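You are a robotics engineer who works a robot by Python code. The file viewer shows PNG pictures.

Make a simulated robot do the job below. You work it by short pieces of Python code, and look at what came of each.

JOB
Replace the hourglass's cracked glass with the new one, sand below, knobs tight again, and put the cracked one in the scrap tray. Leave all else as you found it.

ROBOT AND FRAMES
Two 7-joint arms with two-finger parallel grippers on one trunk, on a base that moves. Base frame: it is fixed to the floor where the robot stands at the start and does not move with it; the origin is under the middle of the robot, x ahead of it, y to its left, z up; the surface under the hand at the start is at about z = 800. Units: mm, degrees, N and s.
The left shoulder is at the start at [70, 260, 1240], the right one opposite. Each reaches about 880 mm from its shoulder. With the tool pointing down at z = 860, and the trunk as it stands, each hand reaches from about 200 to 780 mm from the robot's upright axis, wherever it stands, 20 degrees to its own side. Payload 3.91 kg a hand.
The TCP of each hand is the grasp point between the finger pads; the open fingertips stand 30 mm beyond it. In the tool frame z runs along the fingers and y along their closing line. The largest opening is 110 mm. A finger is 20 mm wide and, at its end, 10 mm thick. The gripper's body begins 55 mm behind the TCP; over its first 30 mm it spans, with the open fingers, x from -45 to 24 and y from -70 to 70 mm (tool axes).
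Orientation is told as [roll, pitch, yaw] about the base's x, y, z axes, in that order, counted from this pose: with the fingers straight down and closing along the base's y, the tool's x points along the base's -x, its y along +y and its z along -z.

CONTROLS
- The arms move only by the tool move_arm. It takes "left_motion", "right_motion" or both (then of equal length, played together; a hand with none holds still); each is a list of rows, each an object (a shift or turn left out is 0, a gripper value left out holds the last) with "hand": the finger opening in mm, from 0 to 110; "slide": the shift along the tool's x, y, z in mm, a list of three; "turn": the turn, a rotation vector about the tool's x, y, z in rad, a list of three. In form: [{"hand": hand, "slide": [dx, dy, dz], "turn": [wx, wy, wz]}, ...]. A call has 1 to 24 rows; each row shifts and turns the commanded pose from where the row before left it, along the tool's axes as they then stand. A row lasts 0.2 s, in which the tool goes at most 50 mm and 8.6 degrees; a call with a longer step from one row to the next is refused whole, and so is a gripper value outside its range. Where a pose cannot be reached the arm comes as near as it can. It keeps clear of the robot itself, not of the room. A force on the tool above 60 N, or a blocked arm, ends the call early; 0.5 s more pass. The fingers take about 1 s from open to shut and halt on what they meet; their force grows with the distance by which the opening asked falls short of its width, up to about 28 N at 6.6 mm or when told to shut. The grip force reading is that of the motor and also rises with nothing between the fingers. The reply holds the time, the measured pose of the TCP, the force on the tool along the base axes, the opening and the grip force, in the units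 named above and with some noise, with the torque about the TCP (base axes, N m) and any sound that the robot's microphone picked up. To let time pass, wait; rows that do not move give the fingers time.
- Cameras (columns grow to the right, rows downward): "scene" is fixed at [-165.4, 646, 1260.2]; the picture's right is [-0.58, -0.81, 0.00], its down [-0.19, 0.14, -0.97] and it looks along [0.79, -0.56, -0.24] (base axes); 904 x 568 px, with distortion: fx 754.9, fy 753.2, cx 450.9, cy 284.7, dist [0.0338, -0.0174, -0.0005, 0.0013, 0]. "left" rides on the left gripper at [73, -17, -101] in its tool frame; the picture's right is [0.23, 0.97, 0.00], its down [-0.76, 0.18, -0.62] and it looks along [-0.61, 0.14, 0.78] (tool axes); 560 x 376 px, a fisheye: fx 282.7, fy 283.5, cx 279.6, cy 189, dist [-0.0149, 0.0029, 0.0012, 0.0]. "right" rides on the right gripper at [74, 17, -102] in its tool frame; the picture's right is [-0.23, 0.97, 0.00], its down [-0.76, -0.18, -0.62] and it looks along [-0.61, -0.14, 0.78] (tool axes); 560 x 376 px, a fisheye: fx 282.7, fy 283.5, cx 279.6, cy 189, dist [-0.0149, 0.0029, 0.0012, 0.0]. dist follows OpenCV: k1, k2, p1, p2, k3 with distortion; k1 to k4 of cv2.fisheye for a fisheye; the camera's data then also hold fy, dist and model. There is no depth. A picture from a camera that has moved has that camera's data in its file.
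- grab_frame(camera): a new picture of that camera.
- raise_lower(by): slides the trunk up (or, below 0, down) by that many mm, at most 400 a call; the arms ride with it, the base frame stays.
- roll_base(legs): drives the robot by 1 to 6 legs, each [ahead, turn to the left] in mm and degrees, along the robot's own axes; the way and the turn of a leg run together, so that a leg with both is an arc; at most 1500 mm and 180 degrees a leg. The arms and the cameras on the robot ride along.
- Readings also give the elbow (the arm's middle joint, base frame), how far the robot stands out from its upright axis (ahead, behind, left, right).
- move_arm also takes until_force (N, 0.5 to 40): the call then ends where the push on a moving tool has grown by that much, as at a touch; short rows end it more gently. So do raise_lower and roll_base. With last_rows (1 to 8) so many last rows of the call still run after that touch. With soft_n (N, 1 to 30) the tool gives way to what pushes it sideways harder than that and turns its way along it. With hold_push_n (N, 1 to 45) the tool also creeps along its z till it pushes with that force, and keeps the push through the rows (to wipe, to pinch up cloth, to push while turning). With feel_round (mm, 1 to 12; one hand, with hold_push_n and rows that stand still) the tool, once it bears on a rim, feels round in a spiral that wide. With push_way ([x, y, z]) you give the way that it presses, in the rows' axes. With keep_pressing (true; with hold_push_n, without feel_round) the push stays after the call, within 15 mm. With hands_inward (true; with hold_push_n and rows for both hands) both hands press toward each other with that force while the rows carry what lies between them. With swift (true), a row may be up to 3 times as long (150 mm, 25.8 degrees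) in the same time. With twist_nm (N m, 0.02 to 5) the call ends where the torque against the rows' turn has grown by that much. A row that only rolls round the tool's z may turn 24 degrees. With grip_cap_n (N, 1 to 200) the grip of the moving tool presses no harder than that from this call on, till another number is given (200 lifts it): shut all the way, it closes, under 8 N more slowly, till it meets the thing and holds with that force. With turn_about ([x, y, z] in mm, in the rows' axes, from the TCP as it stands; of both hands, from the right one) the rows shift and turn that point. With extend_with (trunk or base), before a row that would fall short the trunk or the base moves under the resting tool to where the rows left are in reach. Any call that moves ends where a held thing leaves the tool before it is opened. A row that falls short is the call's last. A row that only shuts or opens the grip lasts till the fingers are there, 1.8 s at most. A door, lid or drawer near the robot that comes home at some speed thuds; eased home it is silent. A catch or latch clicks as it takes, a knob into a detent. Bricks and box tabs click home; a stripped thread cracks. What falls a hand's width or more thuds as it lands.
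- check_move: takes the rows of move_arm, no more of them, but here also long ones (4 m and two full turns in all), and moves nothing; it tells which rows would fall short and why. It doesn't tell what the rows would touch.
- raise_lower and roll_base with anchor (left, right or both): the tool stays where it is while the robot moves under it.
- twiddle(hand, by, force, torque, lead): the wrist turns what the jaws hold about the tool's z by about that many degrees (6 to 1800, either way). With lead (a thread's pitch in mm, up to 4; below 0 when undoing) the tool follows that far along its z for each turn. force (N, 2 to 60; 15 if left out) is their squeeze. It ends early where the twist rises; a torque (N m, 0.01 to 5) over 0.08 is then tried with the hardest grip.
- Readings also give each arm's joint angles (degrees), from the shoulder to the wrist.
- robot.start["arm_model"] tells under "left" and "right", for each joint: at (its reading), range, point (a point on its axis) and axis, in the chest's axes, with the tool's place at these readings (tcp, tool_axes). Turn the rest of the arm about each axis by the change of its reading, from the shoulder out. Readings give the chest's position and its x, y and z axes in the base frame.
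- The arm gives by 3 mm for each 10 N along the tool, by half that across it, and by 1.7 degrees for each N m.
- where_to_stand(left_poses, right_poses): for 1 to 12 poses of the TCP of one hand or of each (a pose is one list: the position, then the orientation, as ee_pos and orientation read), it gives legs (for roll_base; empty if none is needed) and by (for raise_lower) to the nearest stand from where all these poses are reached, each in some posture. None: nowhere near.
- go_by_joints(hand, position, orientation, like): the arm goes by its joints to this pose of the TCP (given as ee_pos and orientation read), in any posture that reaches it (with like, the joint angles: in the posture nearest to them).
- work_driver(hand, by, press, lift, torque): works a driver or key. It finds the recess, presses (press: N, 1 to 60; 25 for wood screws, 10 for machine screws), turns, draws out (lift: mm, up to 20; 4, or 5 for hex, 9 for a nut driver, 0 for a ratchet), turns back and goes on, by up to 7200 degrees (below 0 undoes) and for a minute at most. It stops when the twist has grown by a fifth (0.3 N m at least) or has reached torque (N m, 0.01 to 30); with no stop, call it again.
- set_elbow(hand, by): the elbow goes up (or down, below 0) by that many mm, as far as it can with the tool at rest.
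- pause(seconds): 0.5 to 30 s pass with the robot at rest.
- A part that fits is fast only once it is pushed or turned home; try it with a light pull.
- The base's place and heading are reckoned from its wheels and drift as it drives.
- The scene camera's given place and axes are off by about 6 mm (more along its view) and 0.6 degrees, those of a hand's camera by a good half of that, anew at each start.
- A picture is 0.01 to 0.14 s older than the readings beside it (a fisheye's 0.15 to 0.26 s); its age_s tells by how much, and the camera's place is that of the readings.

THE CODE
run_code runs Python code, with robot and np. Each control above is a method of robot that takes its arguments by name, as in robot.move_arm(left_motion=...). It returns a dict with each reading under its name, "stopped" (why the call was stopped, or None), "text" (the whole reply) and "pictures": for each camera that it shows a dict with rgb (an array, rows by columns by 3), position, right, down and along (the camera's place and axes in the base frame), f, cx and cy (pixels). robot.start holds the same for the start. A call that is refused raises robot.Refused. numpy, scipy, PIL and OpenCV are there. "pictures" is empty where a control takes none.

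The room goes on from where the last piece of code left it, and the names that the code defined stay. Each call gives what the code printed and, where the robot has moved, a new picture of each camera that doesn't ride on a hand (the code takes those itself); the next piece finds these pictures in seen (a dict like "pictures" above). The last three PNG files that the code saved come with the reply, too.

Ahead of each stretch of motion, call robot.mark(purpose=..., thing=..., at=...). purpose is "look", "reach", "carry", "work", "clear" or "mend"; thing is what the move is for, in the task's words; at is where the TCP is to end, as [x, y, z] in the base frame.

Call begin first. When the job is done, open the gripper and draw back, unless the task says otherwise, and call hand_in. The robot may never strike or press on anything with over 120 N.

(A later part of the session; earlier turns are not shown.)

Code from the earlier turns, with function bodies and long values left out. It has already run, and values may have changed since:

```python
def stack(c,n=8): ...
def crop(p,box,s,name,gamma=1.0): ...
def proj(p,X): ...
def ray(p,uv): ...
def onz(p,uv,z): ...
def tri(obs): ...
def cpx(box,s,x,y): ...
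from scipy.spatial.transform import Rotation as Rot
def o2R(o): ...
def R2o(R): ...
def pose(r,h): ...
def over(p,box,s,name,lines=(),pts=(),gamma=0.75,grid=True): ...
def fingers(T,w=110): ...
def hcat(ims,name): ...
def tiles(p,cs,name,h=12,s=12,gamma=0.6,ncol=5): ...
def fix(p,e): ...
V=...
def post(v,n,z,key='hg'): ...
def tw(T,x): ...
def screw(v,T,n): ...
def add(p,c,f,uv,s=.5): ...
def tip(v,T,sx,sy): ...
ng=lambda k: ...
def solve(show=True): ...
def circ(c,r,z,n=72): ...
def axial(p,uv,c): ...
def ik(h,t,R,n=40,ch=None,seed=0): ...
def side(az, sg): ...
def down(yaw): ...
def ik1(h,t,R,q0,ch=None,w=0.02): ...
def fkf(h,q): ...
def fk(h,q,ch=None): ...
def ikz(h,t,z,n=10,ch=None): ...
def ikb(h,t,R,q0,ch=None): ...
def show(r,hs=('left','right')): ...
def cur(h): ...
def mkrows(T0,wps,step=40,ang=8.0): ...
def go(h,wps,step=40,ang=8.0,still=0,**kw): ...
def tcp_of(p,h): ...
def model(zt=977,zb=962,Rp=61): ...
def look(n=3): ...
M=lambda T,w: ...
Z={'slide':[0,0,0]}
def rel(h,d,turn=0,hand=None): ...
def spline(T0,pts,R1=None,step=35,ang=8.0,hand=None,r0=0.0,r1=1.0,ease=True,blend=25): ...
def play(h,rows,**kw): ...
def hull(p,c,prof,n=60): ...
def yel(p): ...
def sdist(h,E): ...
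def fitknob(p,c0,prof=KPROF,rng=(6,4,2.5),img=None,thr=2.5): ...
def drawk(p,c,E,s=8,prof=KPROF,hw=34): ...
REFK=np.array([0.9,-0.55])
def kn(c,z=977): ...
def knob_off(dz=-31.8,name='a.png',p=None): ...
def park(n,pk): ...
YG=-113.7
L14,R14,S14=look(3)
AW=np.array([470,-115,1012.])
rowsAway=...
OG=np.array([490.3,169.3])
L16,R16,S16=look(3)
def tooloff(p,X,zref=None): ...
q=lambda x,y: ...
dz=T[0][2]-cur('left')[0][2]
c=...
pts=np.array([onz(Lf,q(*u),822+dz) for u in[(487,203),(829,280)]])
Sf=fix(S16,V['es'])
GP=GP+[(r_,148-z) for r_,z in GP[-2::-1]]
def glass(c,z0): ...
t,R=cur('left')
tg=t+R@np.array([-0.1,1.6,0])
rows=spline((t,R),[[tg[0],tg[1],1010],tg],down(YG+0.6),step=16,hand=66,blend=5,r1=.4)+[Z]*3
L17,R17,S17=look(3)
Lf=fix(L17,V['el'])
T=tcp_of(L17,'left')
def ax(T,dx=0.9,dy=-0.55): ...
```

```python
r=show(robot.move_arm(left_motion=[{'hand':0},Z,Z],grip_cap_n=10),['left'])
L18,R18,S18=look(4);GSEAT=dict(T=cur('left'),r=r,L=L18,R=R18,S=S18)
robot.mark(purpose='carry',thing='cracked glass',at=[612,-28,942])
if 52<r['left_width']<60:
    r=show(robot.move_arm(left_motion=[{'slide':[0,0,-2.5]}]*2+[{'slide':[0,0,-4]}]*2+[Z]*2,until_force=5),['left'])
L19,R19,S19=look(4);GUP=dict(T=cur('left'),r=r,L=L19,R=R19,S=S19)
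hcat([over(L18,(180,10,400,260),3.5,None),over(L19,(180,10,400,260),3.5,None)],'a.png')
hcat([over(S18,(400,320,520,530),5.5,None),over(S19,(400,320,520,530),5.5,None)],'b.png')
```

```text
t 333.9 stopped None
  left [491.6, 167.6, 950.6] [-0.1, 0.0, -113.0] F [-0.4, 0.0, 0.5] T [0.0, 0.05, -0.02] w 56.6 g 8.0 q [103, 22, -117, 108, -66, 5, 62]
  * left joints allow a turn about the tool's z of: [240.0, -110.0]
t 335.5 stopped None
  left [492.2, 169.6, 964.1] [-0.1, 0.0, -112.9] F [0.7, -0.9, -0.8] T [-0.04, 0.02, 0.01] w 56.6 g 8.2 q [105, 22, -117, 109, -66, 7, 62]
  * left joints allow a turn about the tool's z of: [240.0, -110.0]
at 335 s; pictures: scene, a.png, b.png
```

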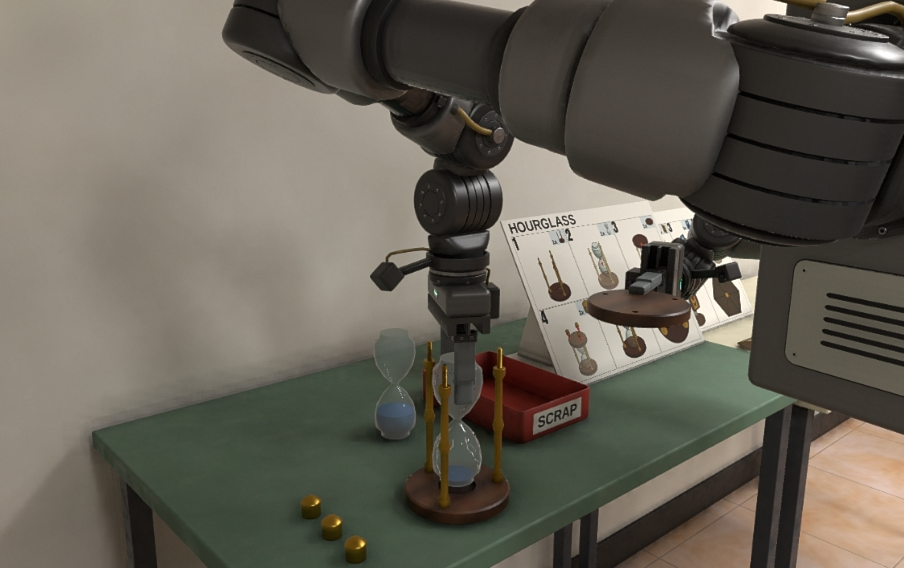

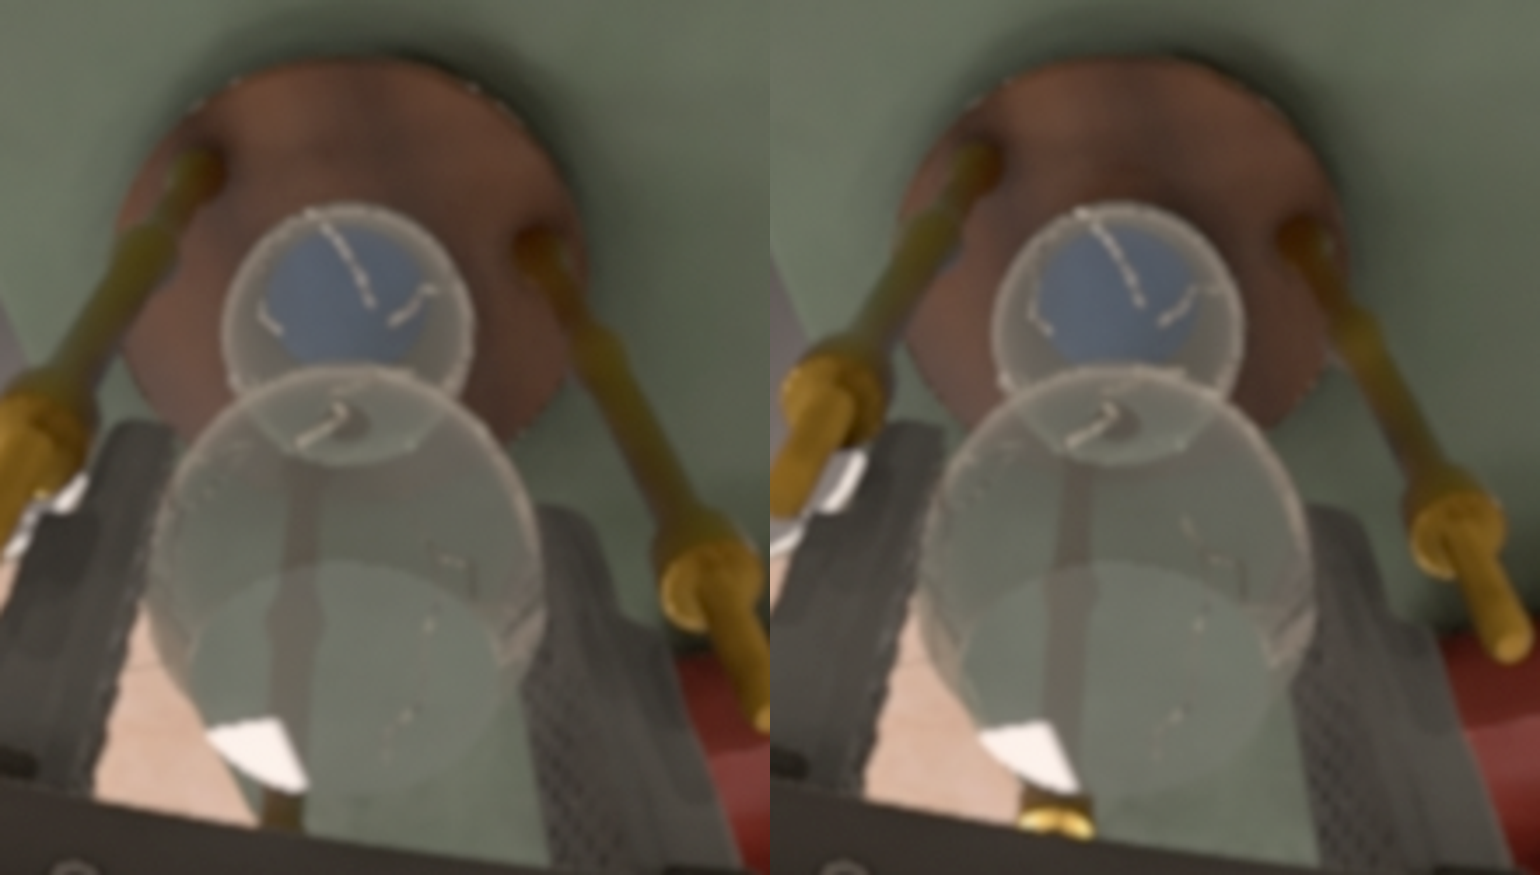

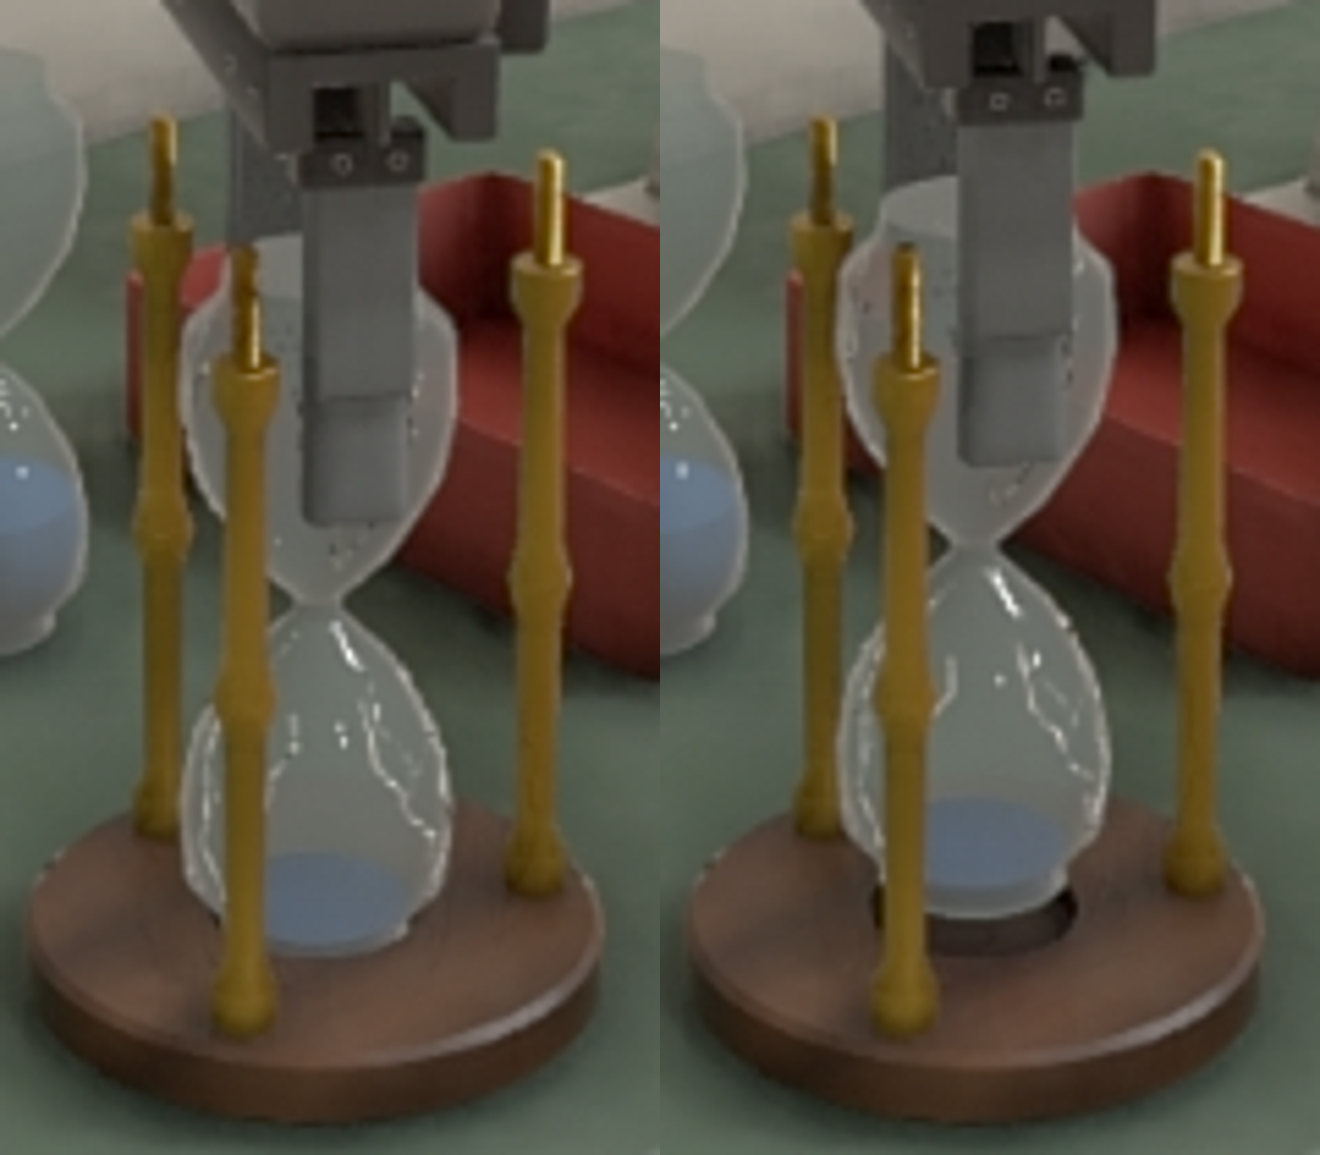

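```python
t,R=cur('left');TY=np.array([618,-32.])
rows=spline((t,R),[[t[0],t[1],1150],[TY[0],TY[1],1150],[TY[0],TY[1],962]],None,step=36,blend=[22,75])
def trace(h,rows):
    X,Rr=cur(h);X=X.copy()
    for w in rows:
        X=X+Rr@np.array(w.get('slide',[0,0,0]));Rr=Rr@Rot.from_rotvec(w.get('turn',[0,0,0])).as_matrix();print(X.round().astype(int).tolist(),int(R2o(Rr)[2].round()),end='; ')
    print(len(rows))
trace('left',rows)
print(robot.check_move(left_motion=rows)['text'])
Lf=fix(L14,V['el'])
over(fix(S19,V['es']),(400,330,620,460),6,'a.png',[circ(TY,20,804),circ(TY,28.6,830),circ(TY,28.6,851),np.array([[*V[k][:2],851] for k in['t1','t2','t3','t4','t1']])])
```

```text
[492, 170, 975] -113; [492, 170, 990] -113; [492, 170, 1008] -113; [492, 170, 1030] -113; [492, 170, 1055] -113; [492, 170, 1083] -113; [492, 170, 1114] -113; [495, 165, 1145] -113; [513, 137, 1150] -113; [531, 107, 1150] -113; [550, 76, 1150] -113; [569, 46, 1150] -113; [588, 16, 1149] -113; [605, -10, 1137] -113; [615, -27, 1111] -113; [618, -32, 1081] -113; [618, -32, 1053] -113; [618, -32, 1028] -113; [618, -32, 1006] -113; [618, -32, 988] -113; [618, -32, 973] -113; [618, -32, 962] -113; 22
every row is in reach
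at 335 s; pictures: scene, a.png
```

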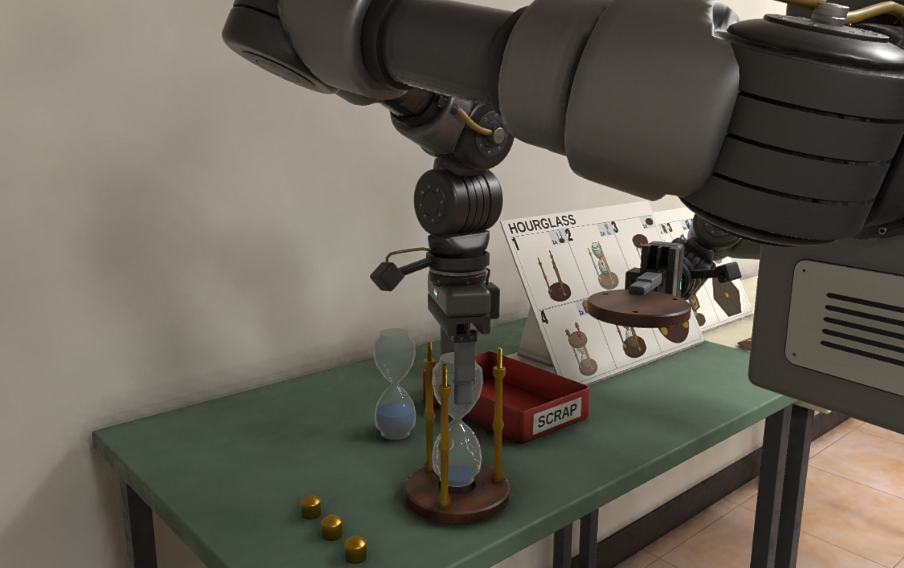

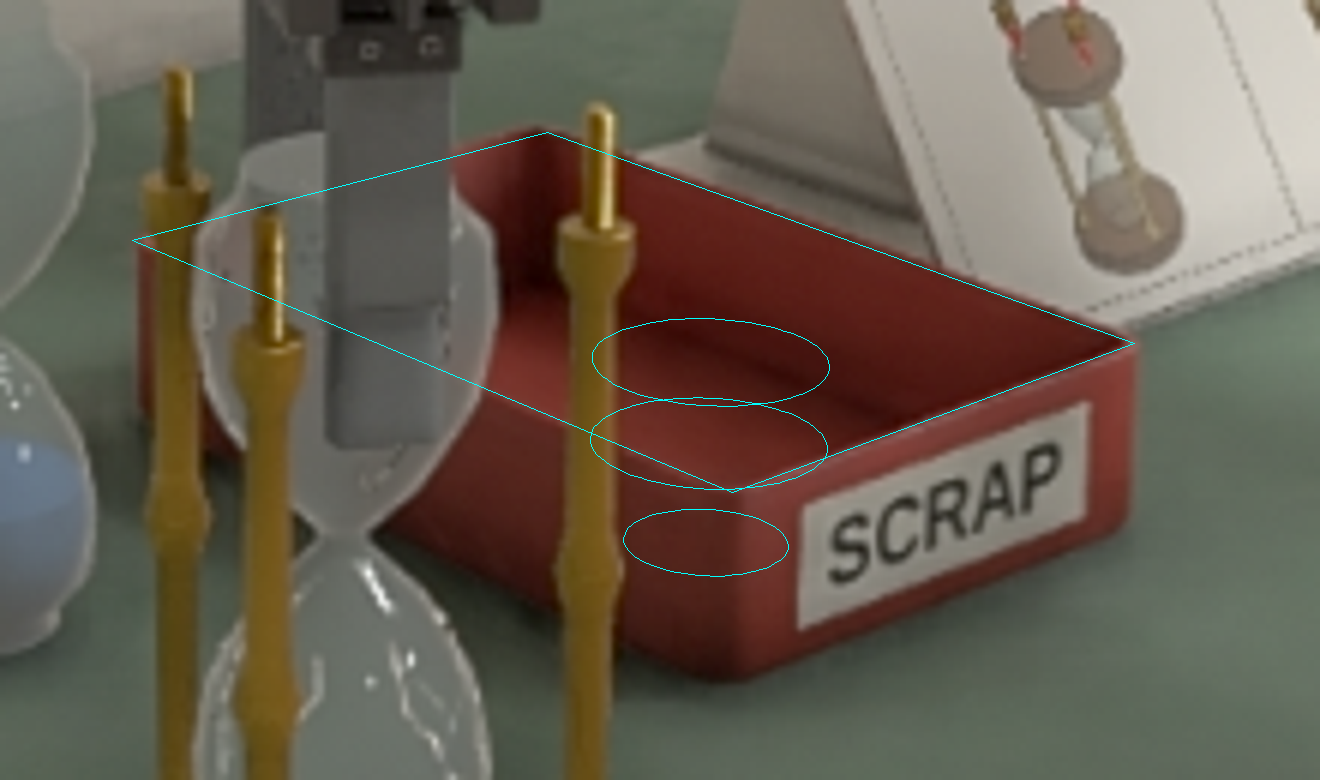

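```python
r=play('left',rows)
if not r['stopped']:
    r=show(robot.move_arm(left_motion=[{'slide':[0,0,5.]}]*2+[{'slide':[0,0,2]}]*10,until_force=2.2),['left'])
L20,R20,S20=look(2)
crop(L20,(0,0,560,376),2.2,'a.png',.7)
over(S20,(360,280,620,530),4.5,'b.png',[])
```

```text
t 340.3 stopped None
  left [617.5, -33.1, 962.6] [0.0, -0.1, -113.1] F [0.5, -0.6, -0.5] T [-0.01, -0.04, 0.02] w 56.6 g 8.6 q [100, -19, -130, 44, -64, 37, 46]
  right [470.7, -115.0, 1011.1] [90.1, 0.1, 23.0] F [0.0, 0.0, -1.0] T [-0.07, -0.07, -0.01] w 15.4 g 27.9 q [54, 38, -61, 86, -56, 57, 122]
  * left joints allow a turn about the tool's z of: [230.0, -150.0]
t 342.7 stopped stopped in row 9 (left hand): the force on the tool changed by as much as was asked; the commanded pose now lies on the row's line, as far along as the tool got
  left [618.0, -34.3, 942.0] [0.0, -0.1, -113.1] F [-0.8, -0.2, 1.0] T [0.01, 0.03, 0.0] w 56.6 g 8.0 q [97, -20, -131, 42, -62, 36, 46]
  * left joints allow a turn about the tool's z of: [230.0, -150.0]
  * stopped in row 9 (left hand): the force on the tool changed by as much as was asked; the commanded pose now lies on the row's line, as far along as the tool got
at 343 s; pictures: scene, a.png, b.png
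```

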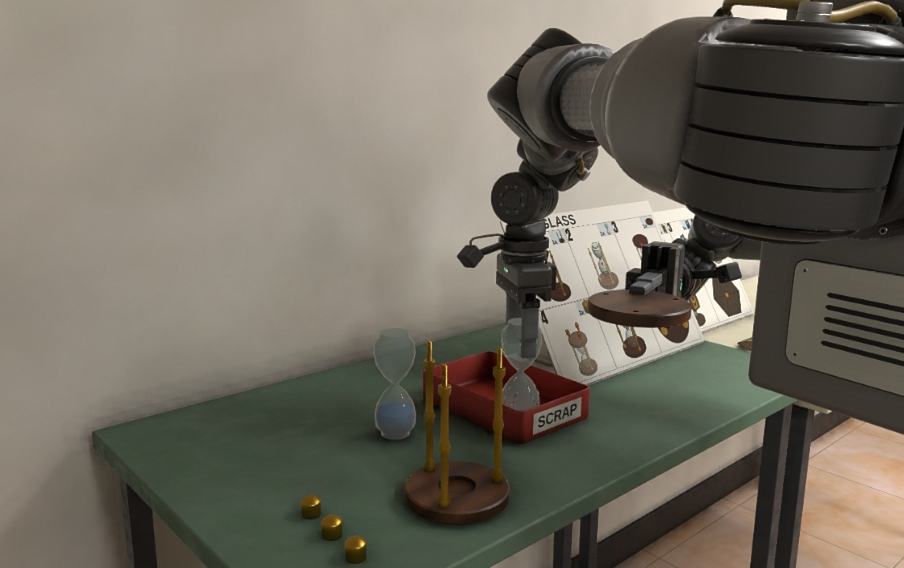

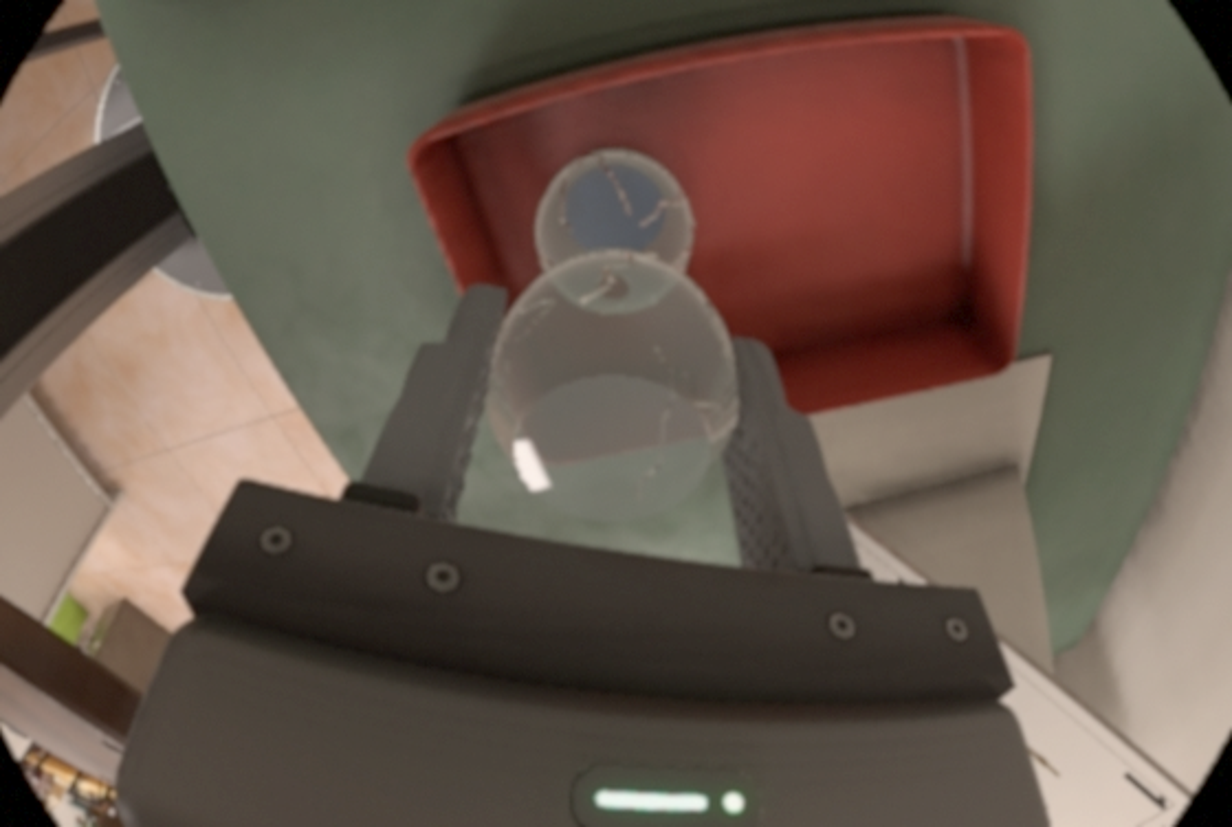

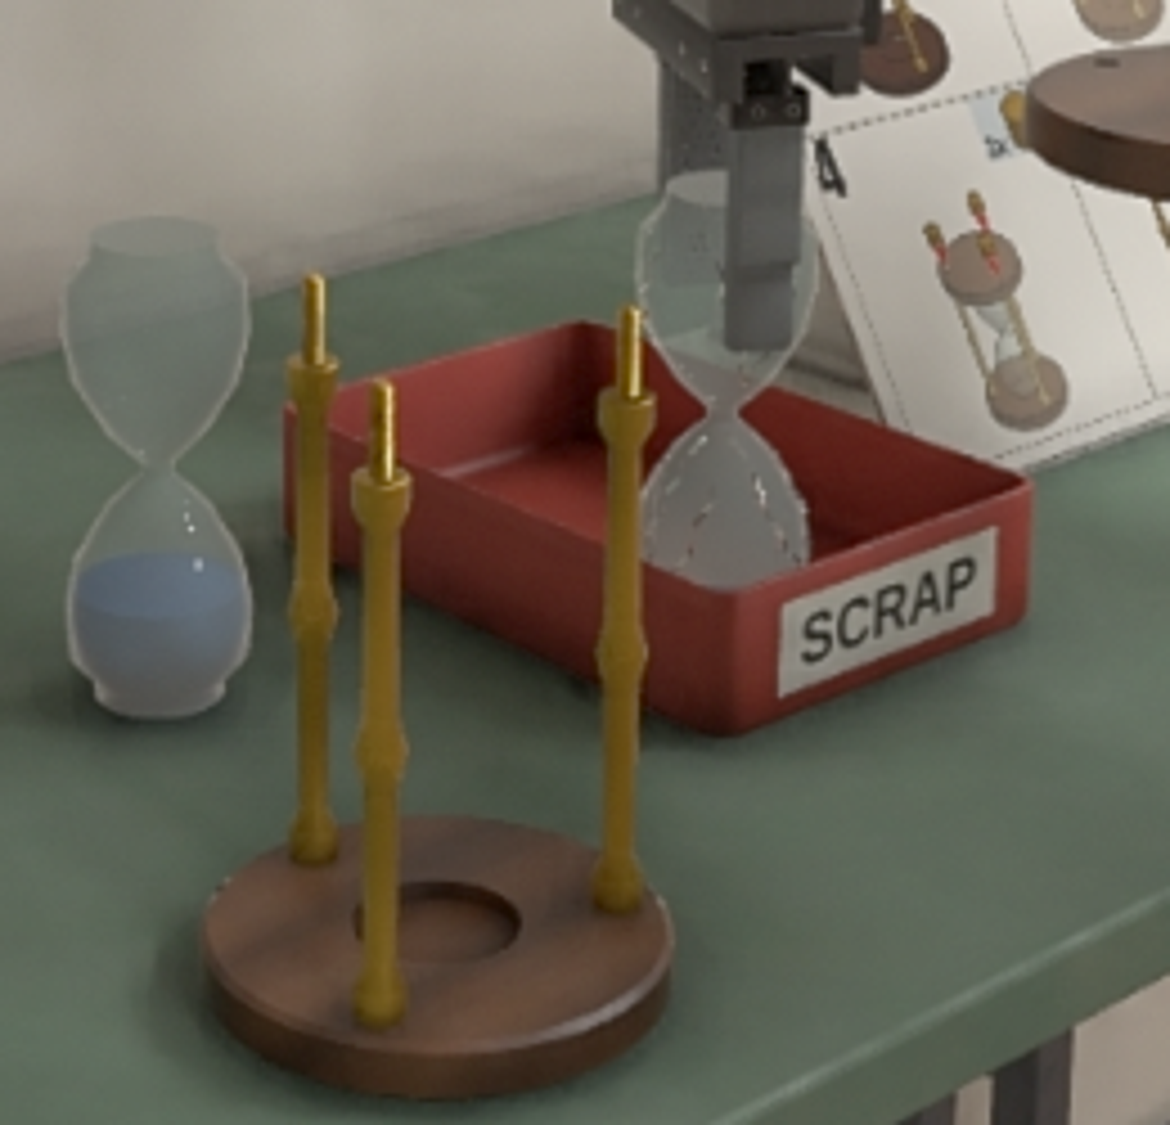

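```python
t,R=cur('left');NG=V['ng'].copy()
robot.mark(purpose='clear',thing='cracked glass',at=[t[0],t[1],1015])
r=show(robot.move_arm(left_motion=[{'hand':74}]),['left'])
t,R=cur('left')
rows=spline((t,R),[[t[0],t[1],1020],[NG[0],NG[1],1020],[NG[0],NG[1],1000]],down(-113.1),step=36,blend=[18,15])+[Z]*3
trace('left',rows)
c=robot.check_move(left_motion=rows)['text'];print(c)
if 'every row' in c:
    r=play('left',rows[:4]) 
    robot.mark(purpose='reach',thing='new glass',at=[NG[0],NG[1],939])
    r=play('left',rows[4:])
    L21,R21,S21=look(3)
    Lf=fix(L21,V['el']);T=tcp_of(L21,'left')
    over(Lf,(120,0,440,300),4,'a.png',[circ(ax(T),r_,T[0][2]-cur('left')[0][2]+802.5+z) for r_,z in[(28.6,26),(4,74),(28.6,122),(20,148)]])
```

```text
t 343.2 stopped None
  left [617.3, -34.4, 941.5] [0.0, -0.1, -113.1] F [-0.4, 0.9, 0.2] T [-0.01, 0.0, -0.01] w 73.8 g 0.1 q [97, -20, -131, 42, -62, 36, 46]
  * left joints allow a turn about the tool's z of: [230.0, -150.0]
[617, -34, 954] -113; [617, -34, 973] -113; [617, -34, 997] -113; [622, -22, 1020] -113; [634, 9, 1020] -113; [647, 40, 1020] -113; [659, 70, 1020] -113; [669, 97, 1020] -113; [679, 120, 1020] -113; [684, 135, 1012] -113; [685, 136, 1000] -113; [685, 136, 1000] -113; [685, 136, 1000] -113; [685, 136, 1000] -113; 14
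every row is in reach
t 344.5 stopped None
  left [623.7, -20.5, 1020.8] [0.0, -0.1, -113.1] F [0.0, 1.1, -0.1] T [0.01, 0.0, -0.03] w 73.8 g 0.0 q [106, -18, -129, 45, -67, 40, 43]
  right [468.7, -114.0, 1012.1] [90.0, 0.1, 23.0] F [0.0, 0.4, -0.9] T [-0.03, -0.06, 0.0] w 15.4 g 28.4 q [54, 38, -61, 86, -56, 57, 122]
  * left joints allow a turn about the tool's z of: [240.0, -140.0]
t 346.6 stopped None
  left [684.0, 138.8, 1001.0] [0.0, -0.1, -113.1] F [-0.3, -0.1, 0.2] T [0.03, 0.03, 0.01] w 73.8 g 0.1 q [103, -4, -137, 43, -63, 43, 29]
  right [468.6, -114.3, 1012.1] [90.1, 0.1, 23.0] F [0.0, 0.4, -0.8] T [-0.04, -0.03, -0.01] w 15.4 g 28.4 q [54, 38, -61, 86, -56, 57, 122]
  * left joints allow a turn about the tool's z of: [210.0, -170.0]
at 347 s; pictures: scene, a.png
```

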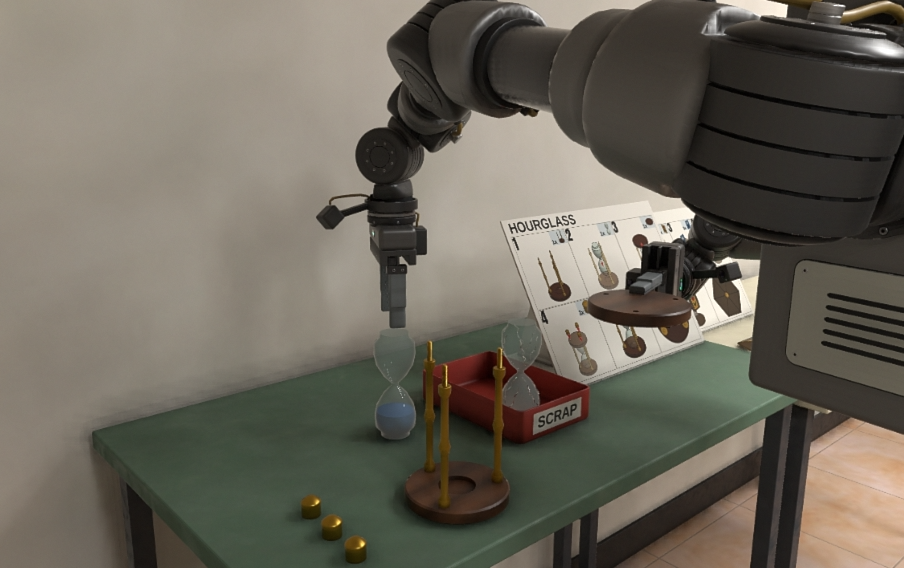

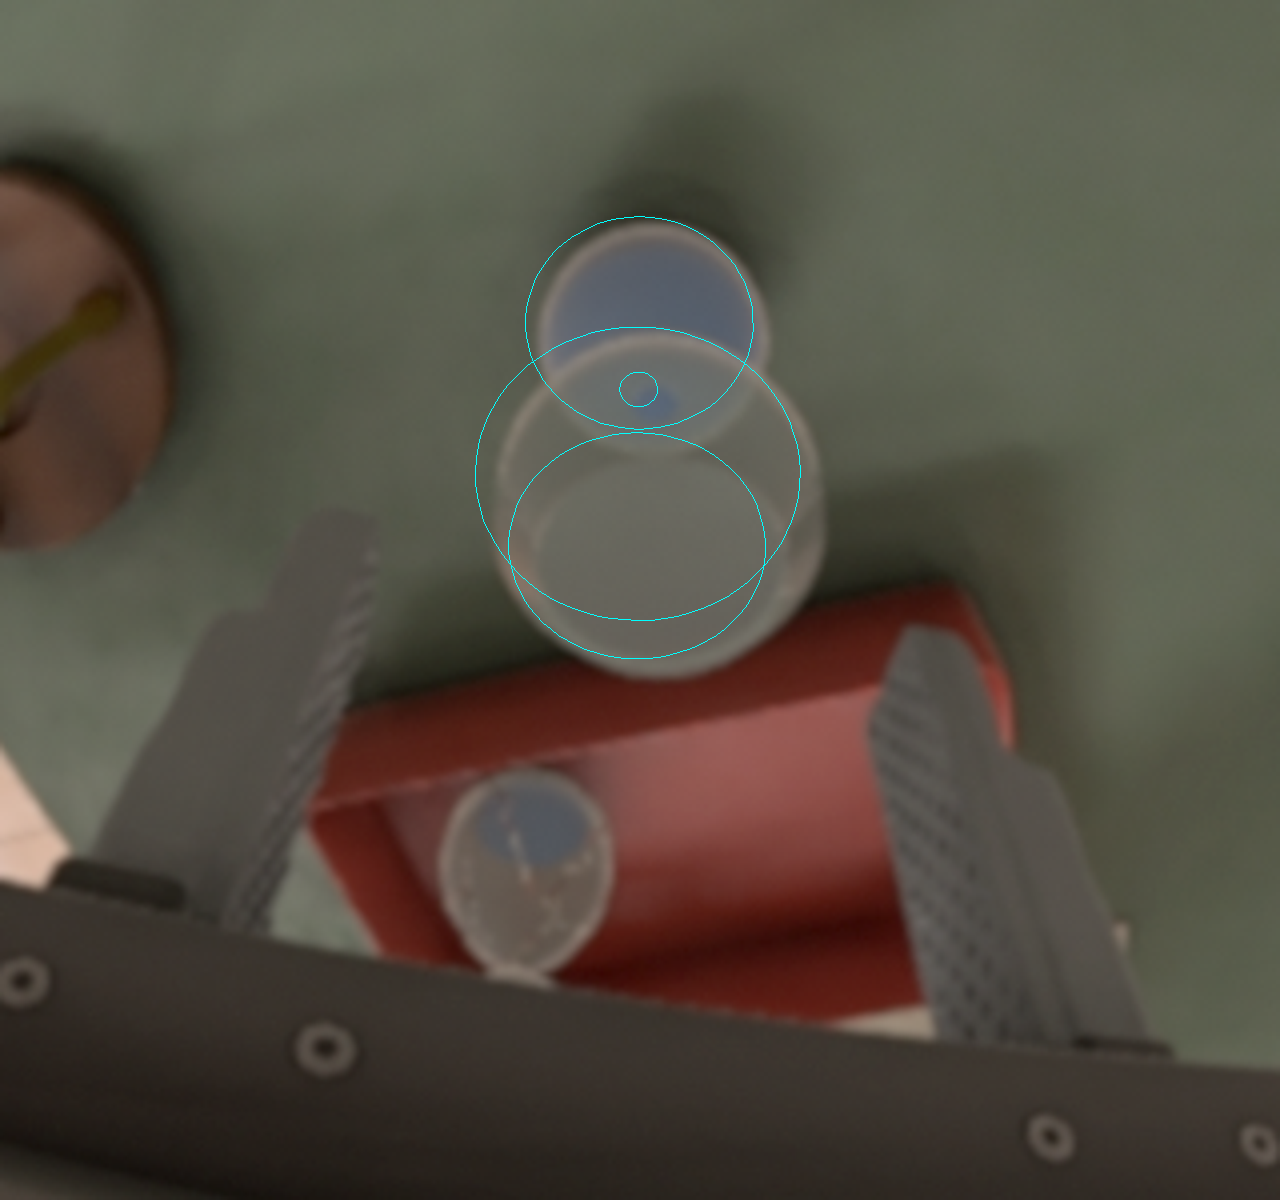

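```python
q=lambda x,y:cpx((120,0),4,x,y)
dz=T[0][2]-cur('left')[0][2]
a=tooloff(L21,onz(Lf,q(659,568),950+dz));b=tooloff(L21,onz(Lf,q(656,403),876+dz));print(a,b)
off=(a[:2]+b[:2])/2-REFK
t,R=cur('left');tg=t+R@np.array([*off,0]);tg[2]=938.5;print(tg)
rows=spline((t,R),[[tg[0],tg[1],985],tg],down(-113.1),step=16,hand=68,blend=5,r1=.4)+[Z]*3
r=play('left',rows)
L22,R22,S22=look(3)
Lf=fix(L22,V['el']);T=tcp_of(L22,'left')
over(Lf,(120,0,440,300),4,'a.png',[circ(ax(T),r_,T[0][2]-136+z) for r_,z in[(28.6,26),(4,74),(28.6,122),(20,148)]])
over(fix(S22,V['es']),(350,280,450,450),6,'b.png',[])
```

```text
[-1.4  3.5 51. ] [ -1.4   3.7 125. ]
[686.9 135.  938.5]
t 348.5 stopped None
  left [686.7, 134.3, 937.1] [0.1, 0.4, -113.0] F [-0.4, 0.4, -0.5] T [0.0, 0.05, 0.04] w 67.9 g 0.0 q [96, -6, -138, 38, -60, 40, 30]
  right [468.7, -114.4, 1012.0] [90.1, 0.1, 23.0] F [1.0, 0.3, -0.5] T [-0.06, -0.04, 0.01] w 15.4 g 28.1 q [54, 38, -61, 86, -56, 57, 122]
  * left joints allow a turn about the tool's z of: [210.0, -160.0]
at 349 s; pictures: scene, a.png, b.png
```

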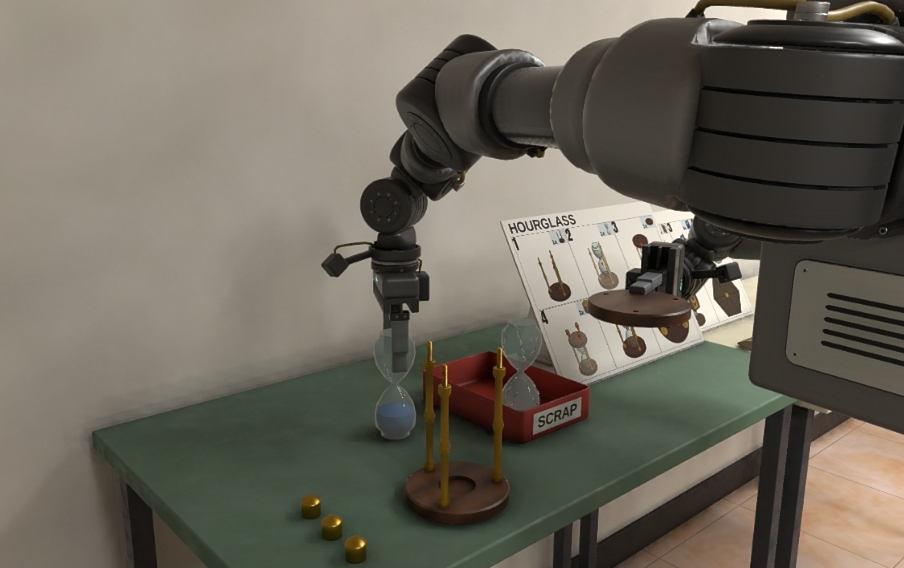

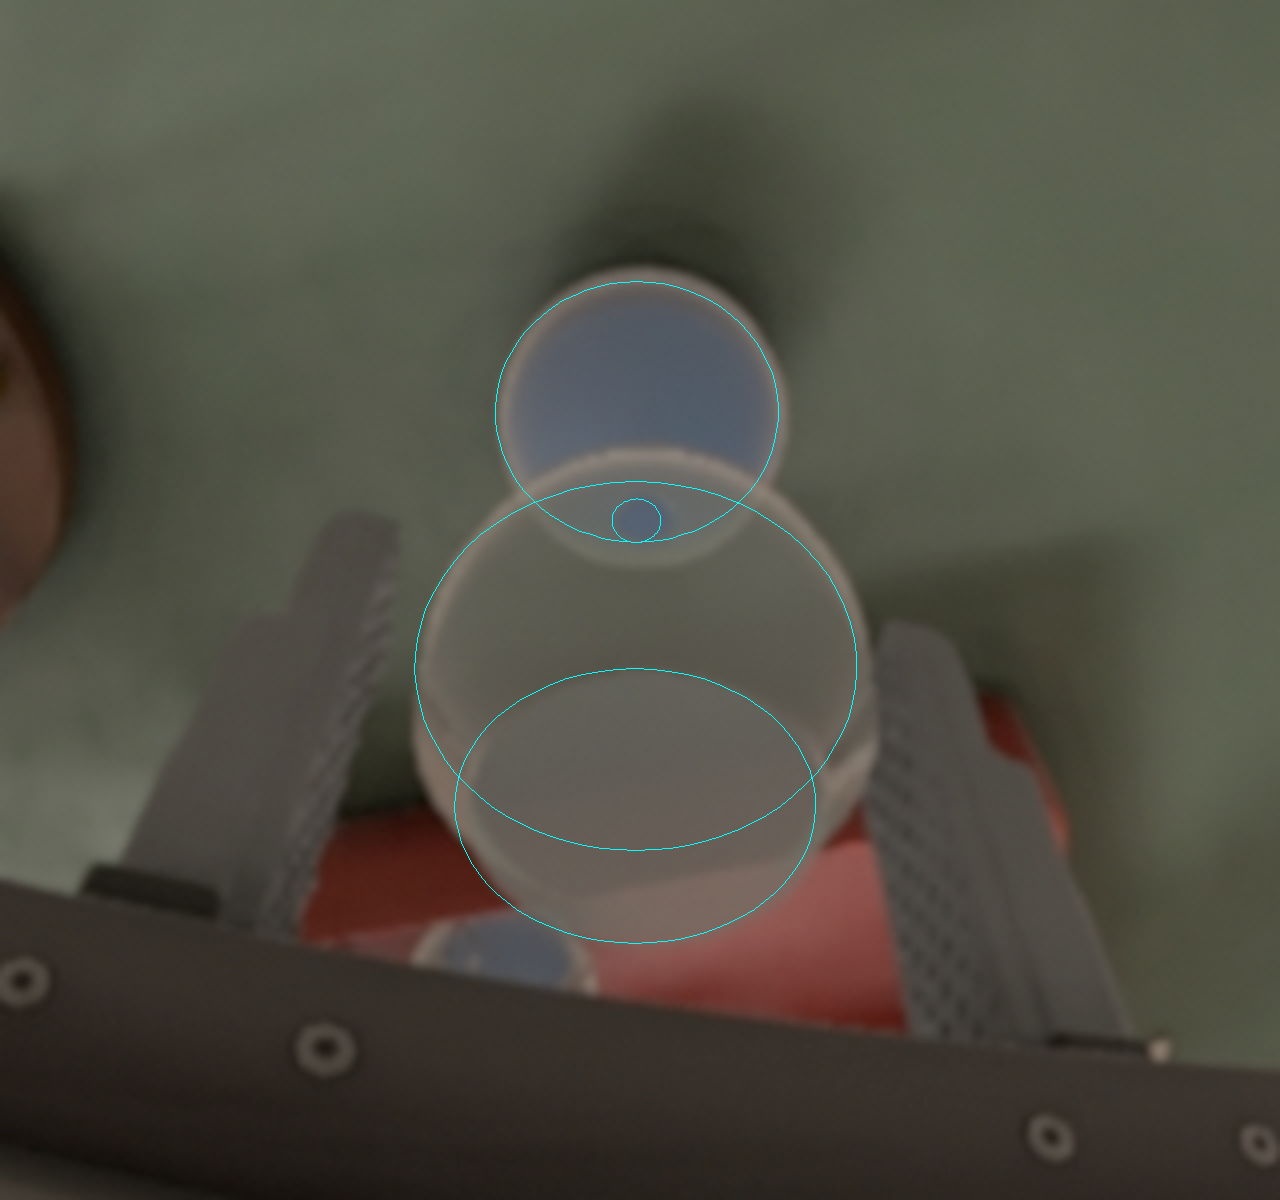

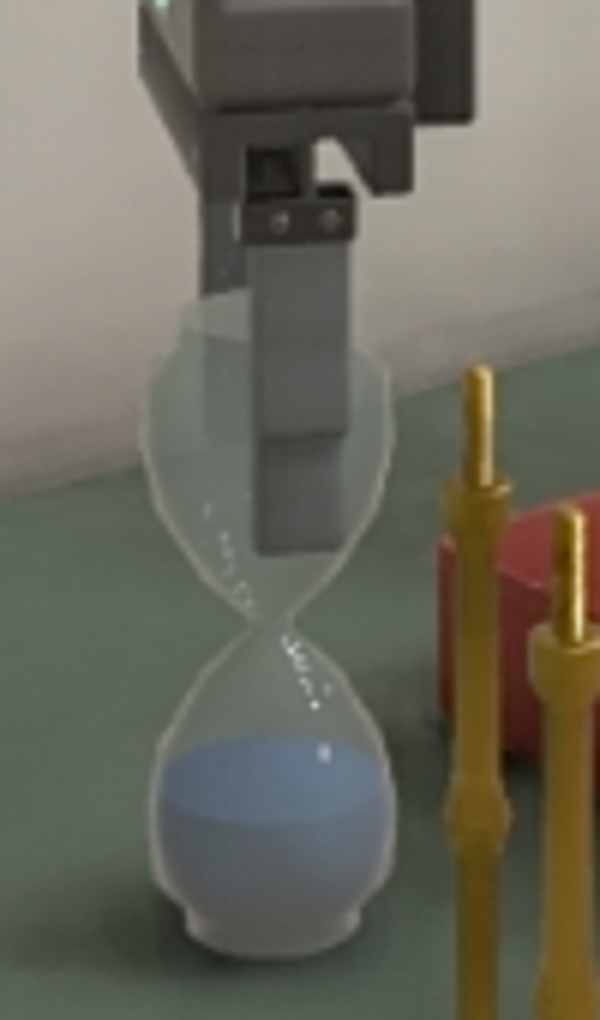

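```python
r=show(robot.move_arm(left_motion=[{'slide':[0.4,1.2,-0.5],'hand':63},Z,{'hand':0},Z,Z],grip_cap_n=12),['left'])
L23=stack('left',3)
robot.mark(purpose='carry',thing='new glass',at=[491.6,168,951])
if 52<r['left_width']<60:
    r=show(robot.move_arm(left_motion=[{'slide':[0,0,-4]},{'slide':[0,0,-8]},{'slide':[0,0,-8]},Z,Z]),['left'])
L24,R24,S24=look(3)
def blend(a,b):
    q=dict(a);g=lambda p:p['rgb'].astype(float).mean(2);q['rgb']=np.stack([g(a),g(b),g(b)],2).astype(np.uint8);return q
hcat([over(L23,(200,40,360,260),4,None),over(L24,(200,40,360,260),4,None),over(blend(L24,L19),(200,40,360,260),4,None)],'a.png')
over(S24,(350,280,450,450),6,'b.png',[])
```

```text
t 350.0 stopped None
  left [688.5, 135.0, 938.1] [0.0, 0.4, -112.9] F [0.0, 0.6, 0.3] T [0.03, -0.01, 0.03] w 56.9 g 10.7 q [95, -7, -140, 36, -59, 42, 30]
  * left joints allow a turn about the tool's z of: [210.0, -160.0]
t 351.1 stopped None
  left [688.2, 133.3, 957.7] [0.0, 0.4, -112.9] F [0.2, -0.1, -1.7] T [-0.02, 0.0, -0.06] w 56.9 g 10.2 q [98, -6, -139, 38, -61, 42, 29]
  * left joints allow a turn about the tool's z of: [210.0, -160.0]
at 351 s; pictures: scene, a.png, b.png
```

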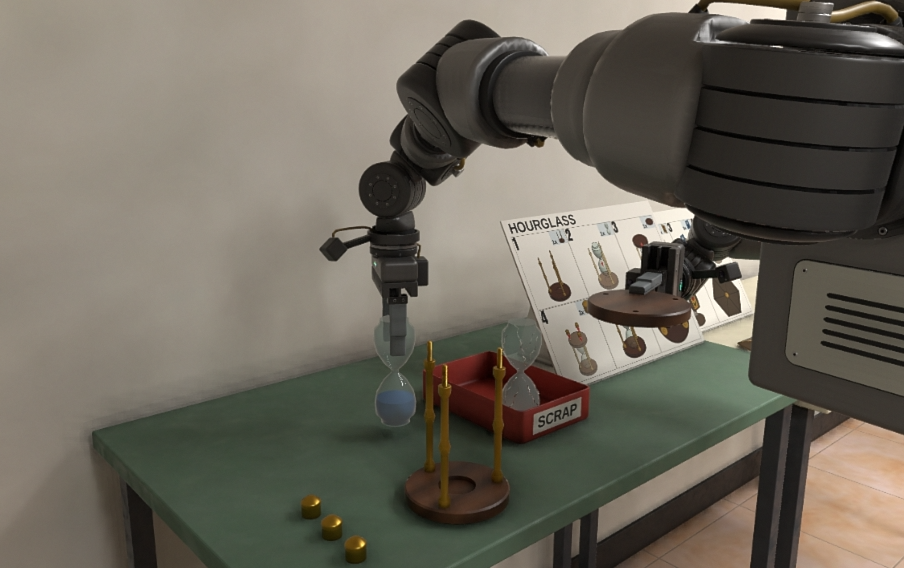

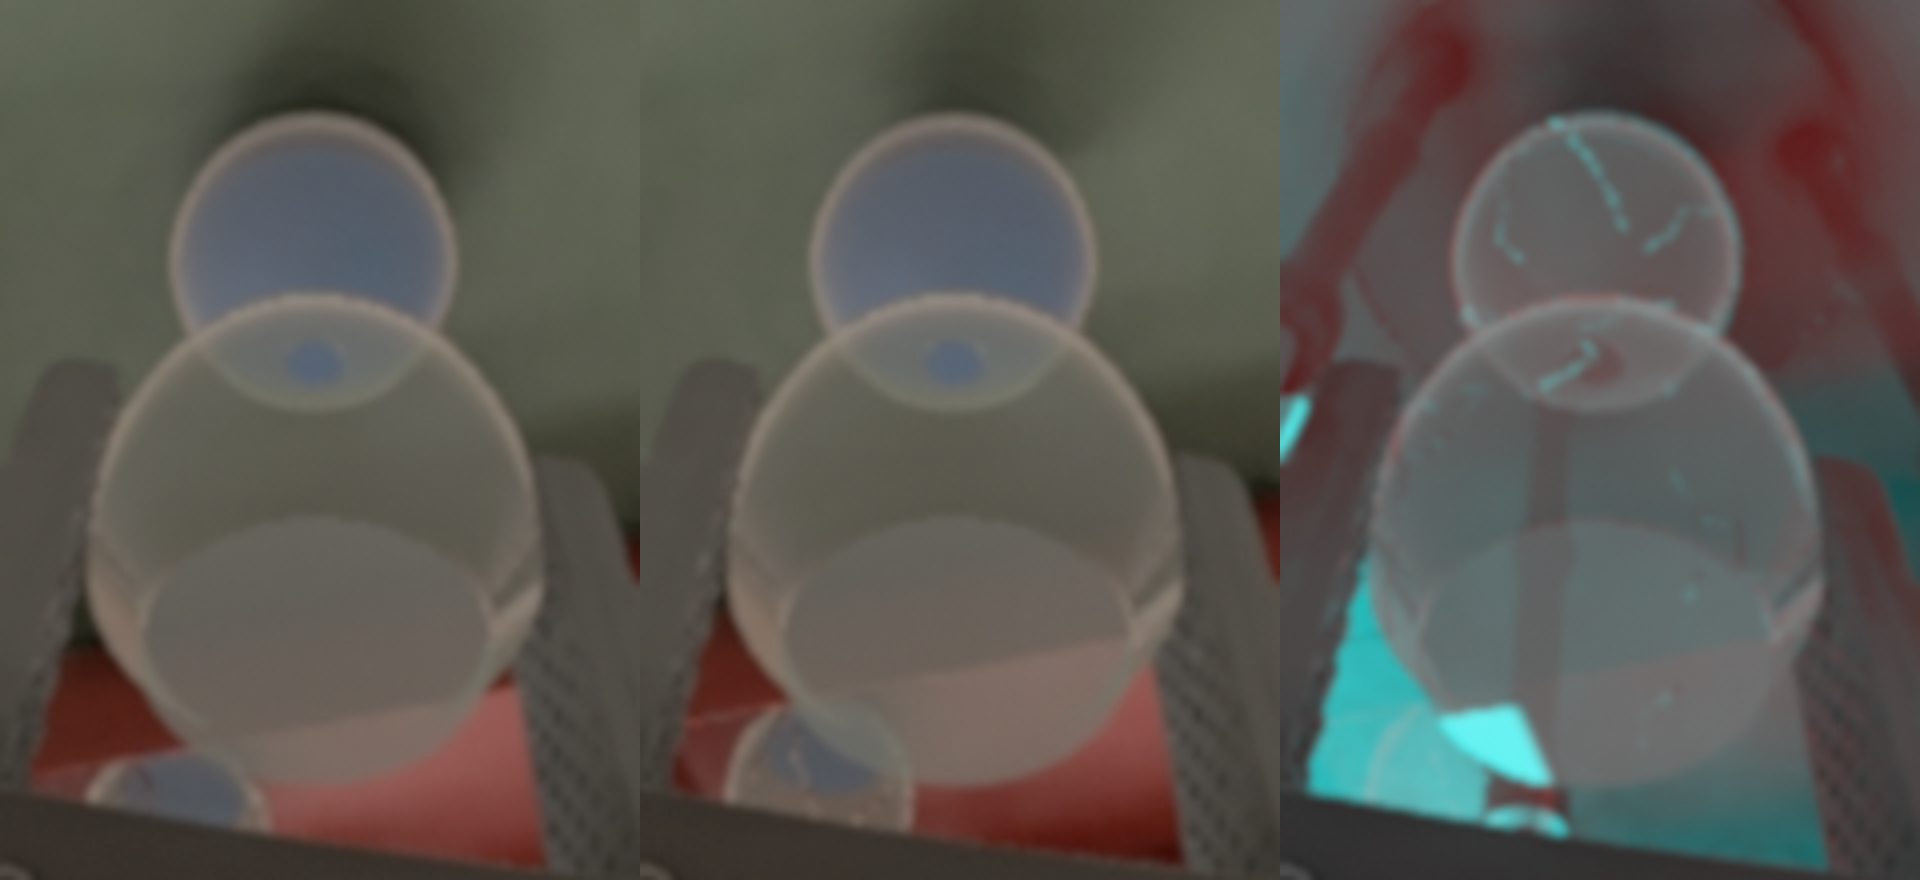

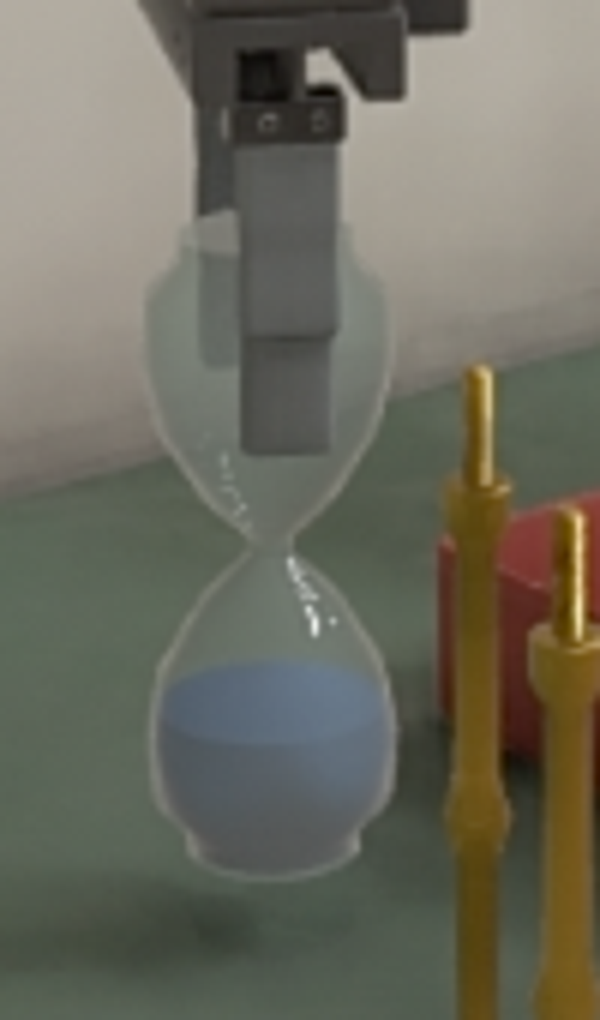

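```python
t,R=cur('left');GS=np.array([491.7,168.8])
rows=spline((t,R),[[t[0],t[1],1150],[GS[0],GS[1],1150],[GS[0],GS[1],1100]],GSEAT['T'][1],step=34,blend=[80,22])
trace('left',rows)
c=robot.check_move(left_motion=rows)['text'];print(c)
if 'every row' in c:
    r=play('left',rows+[Z])
    L25,R25,S25=look(2)
    Lf=fix(L25,V['el']);T=tcp_of(L25,'left')
    over(Lf,(160,0,400,260),4.5,'a.png',[circ(ax(T),48.5,T[0][2]-cur('left')[0][2]+961)])
    over(fix(S25,V['es']),(380,200,540,530),3.5,'b.png',[])
```

```text
[688, 133, 968] -113; [688, 133, 983] -113; [688, 133, 1002] -113; [688, 133, 1025] -113; [688, 133, 1051] -113; [688, 133, 1080] -113; [681, 135, 1110] -113; [662, 138, 1135] -113; [633, 143, 1148] -113; [602, 149, 1150] -113; [571, 154, 1150] -113; [543, 160, 1150] -113; [517, 164, 1150] -113; [496, 168, 1144] -113; [492, 169, 1125] -113; [492, 169, 1111] -113; [492, 169, 1100] -113; 17
every row is in reach
t 355.1 stopped None
  left [493.6, 170.5, 1100.8] [-0.1, 0.0, -113.0] F [0.0, -1.1, -1.5] T [-0.02, -0.03, 0.01] w 56.9 g 10.4 q [124, 22, -116, 110, -68, 25, 63]
  right [468.8, -114.2, 1012.0] [90.1, 0.1, 23.0] F [-0.1, -0.2, -1.3] T [-0.09, -0.07, 0.01] w 15.4 g 27.8 q [54, 38, -61, 86, -56, 57, 122]
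  * left joints allow a turn about the tool's z of: [240.0, -110.0]
at 355 s; pictures: scene, a.png, b.png
```

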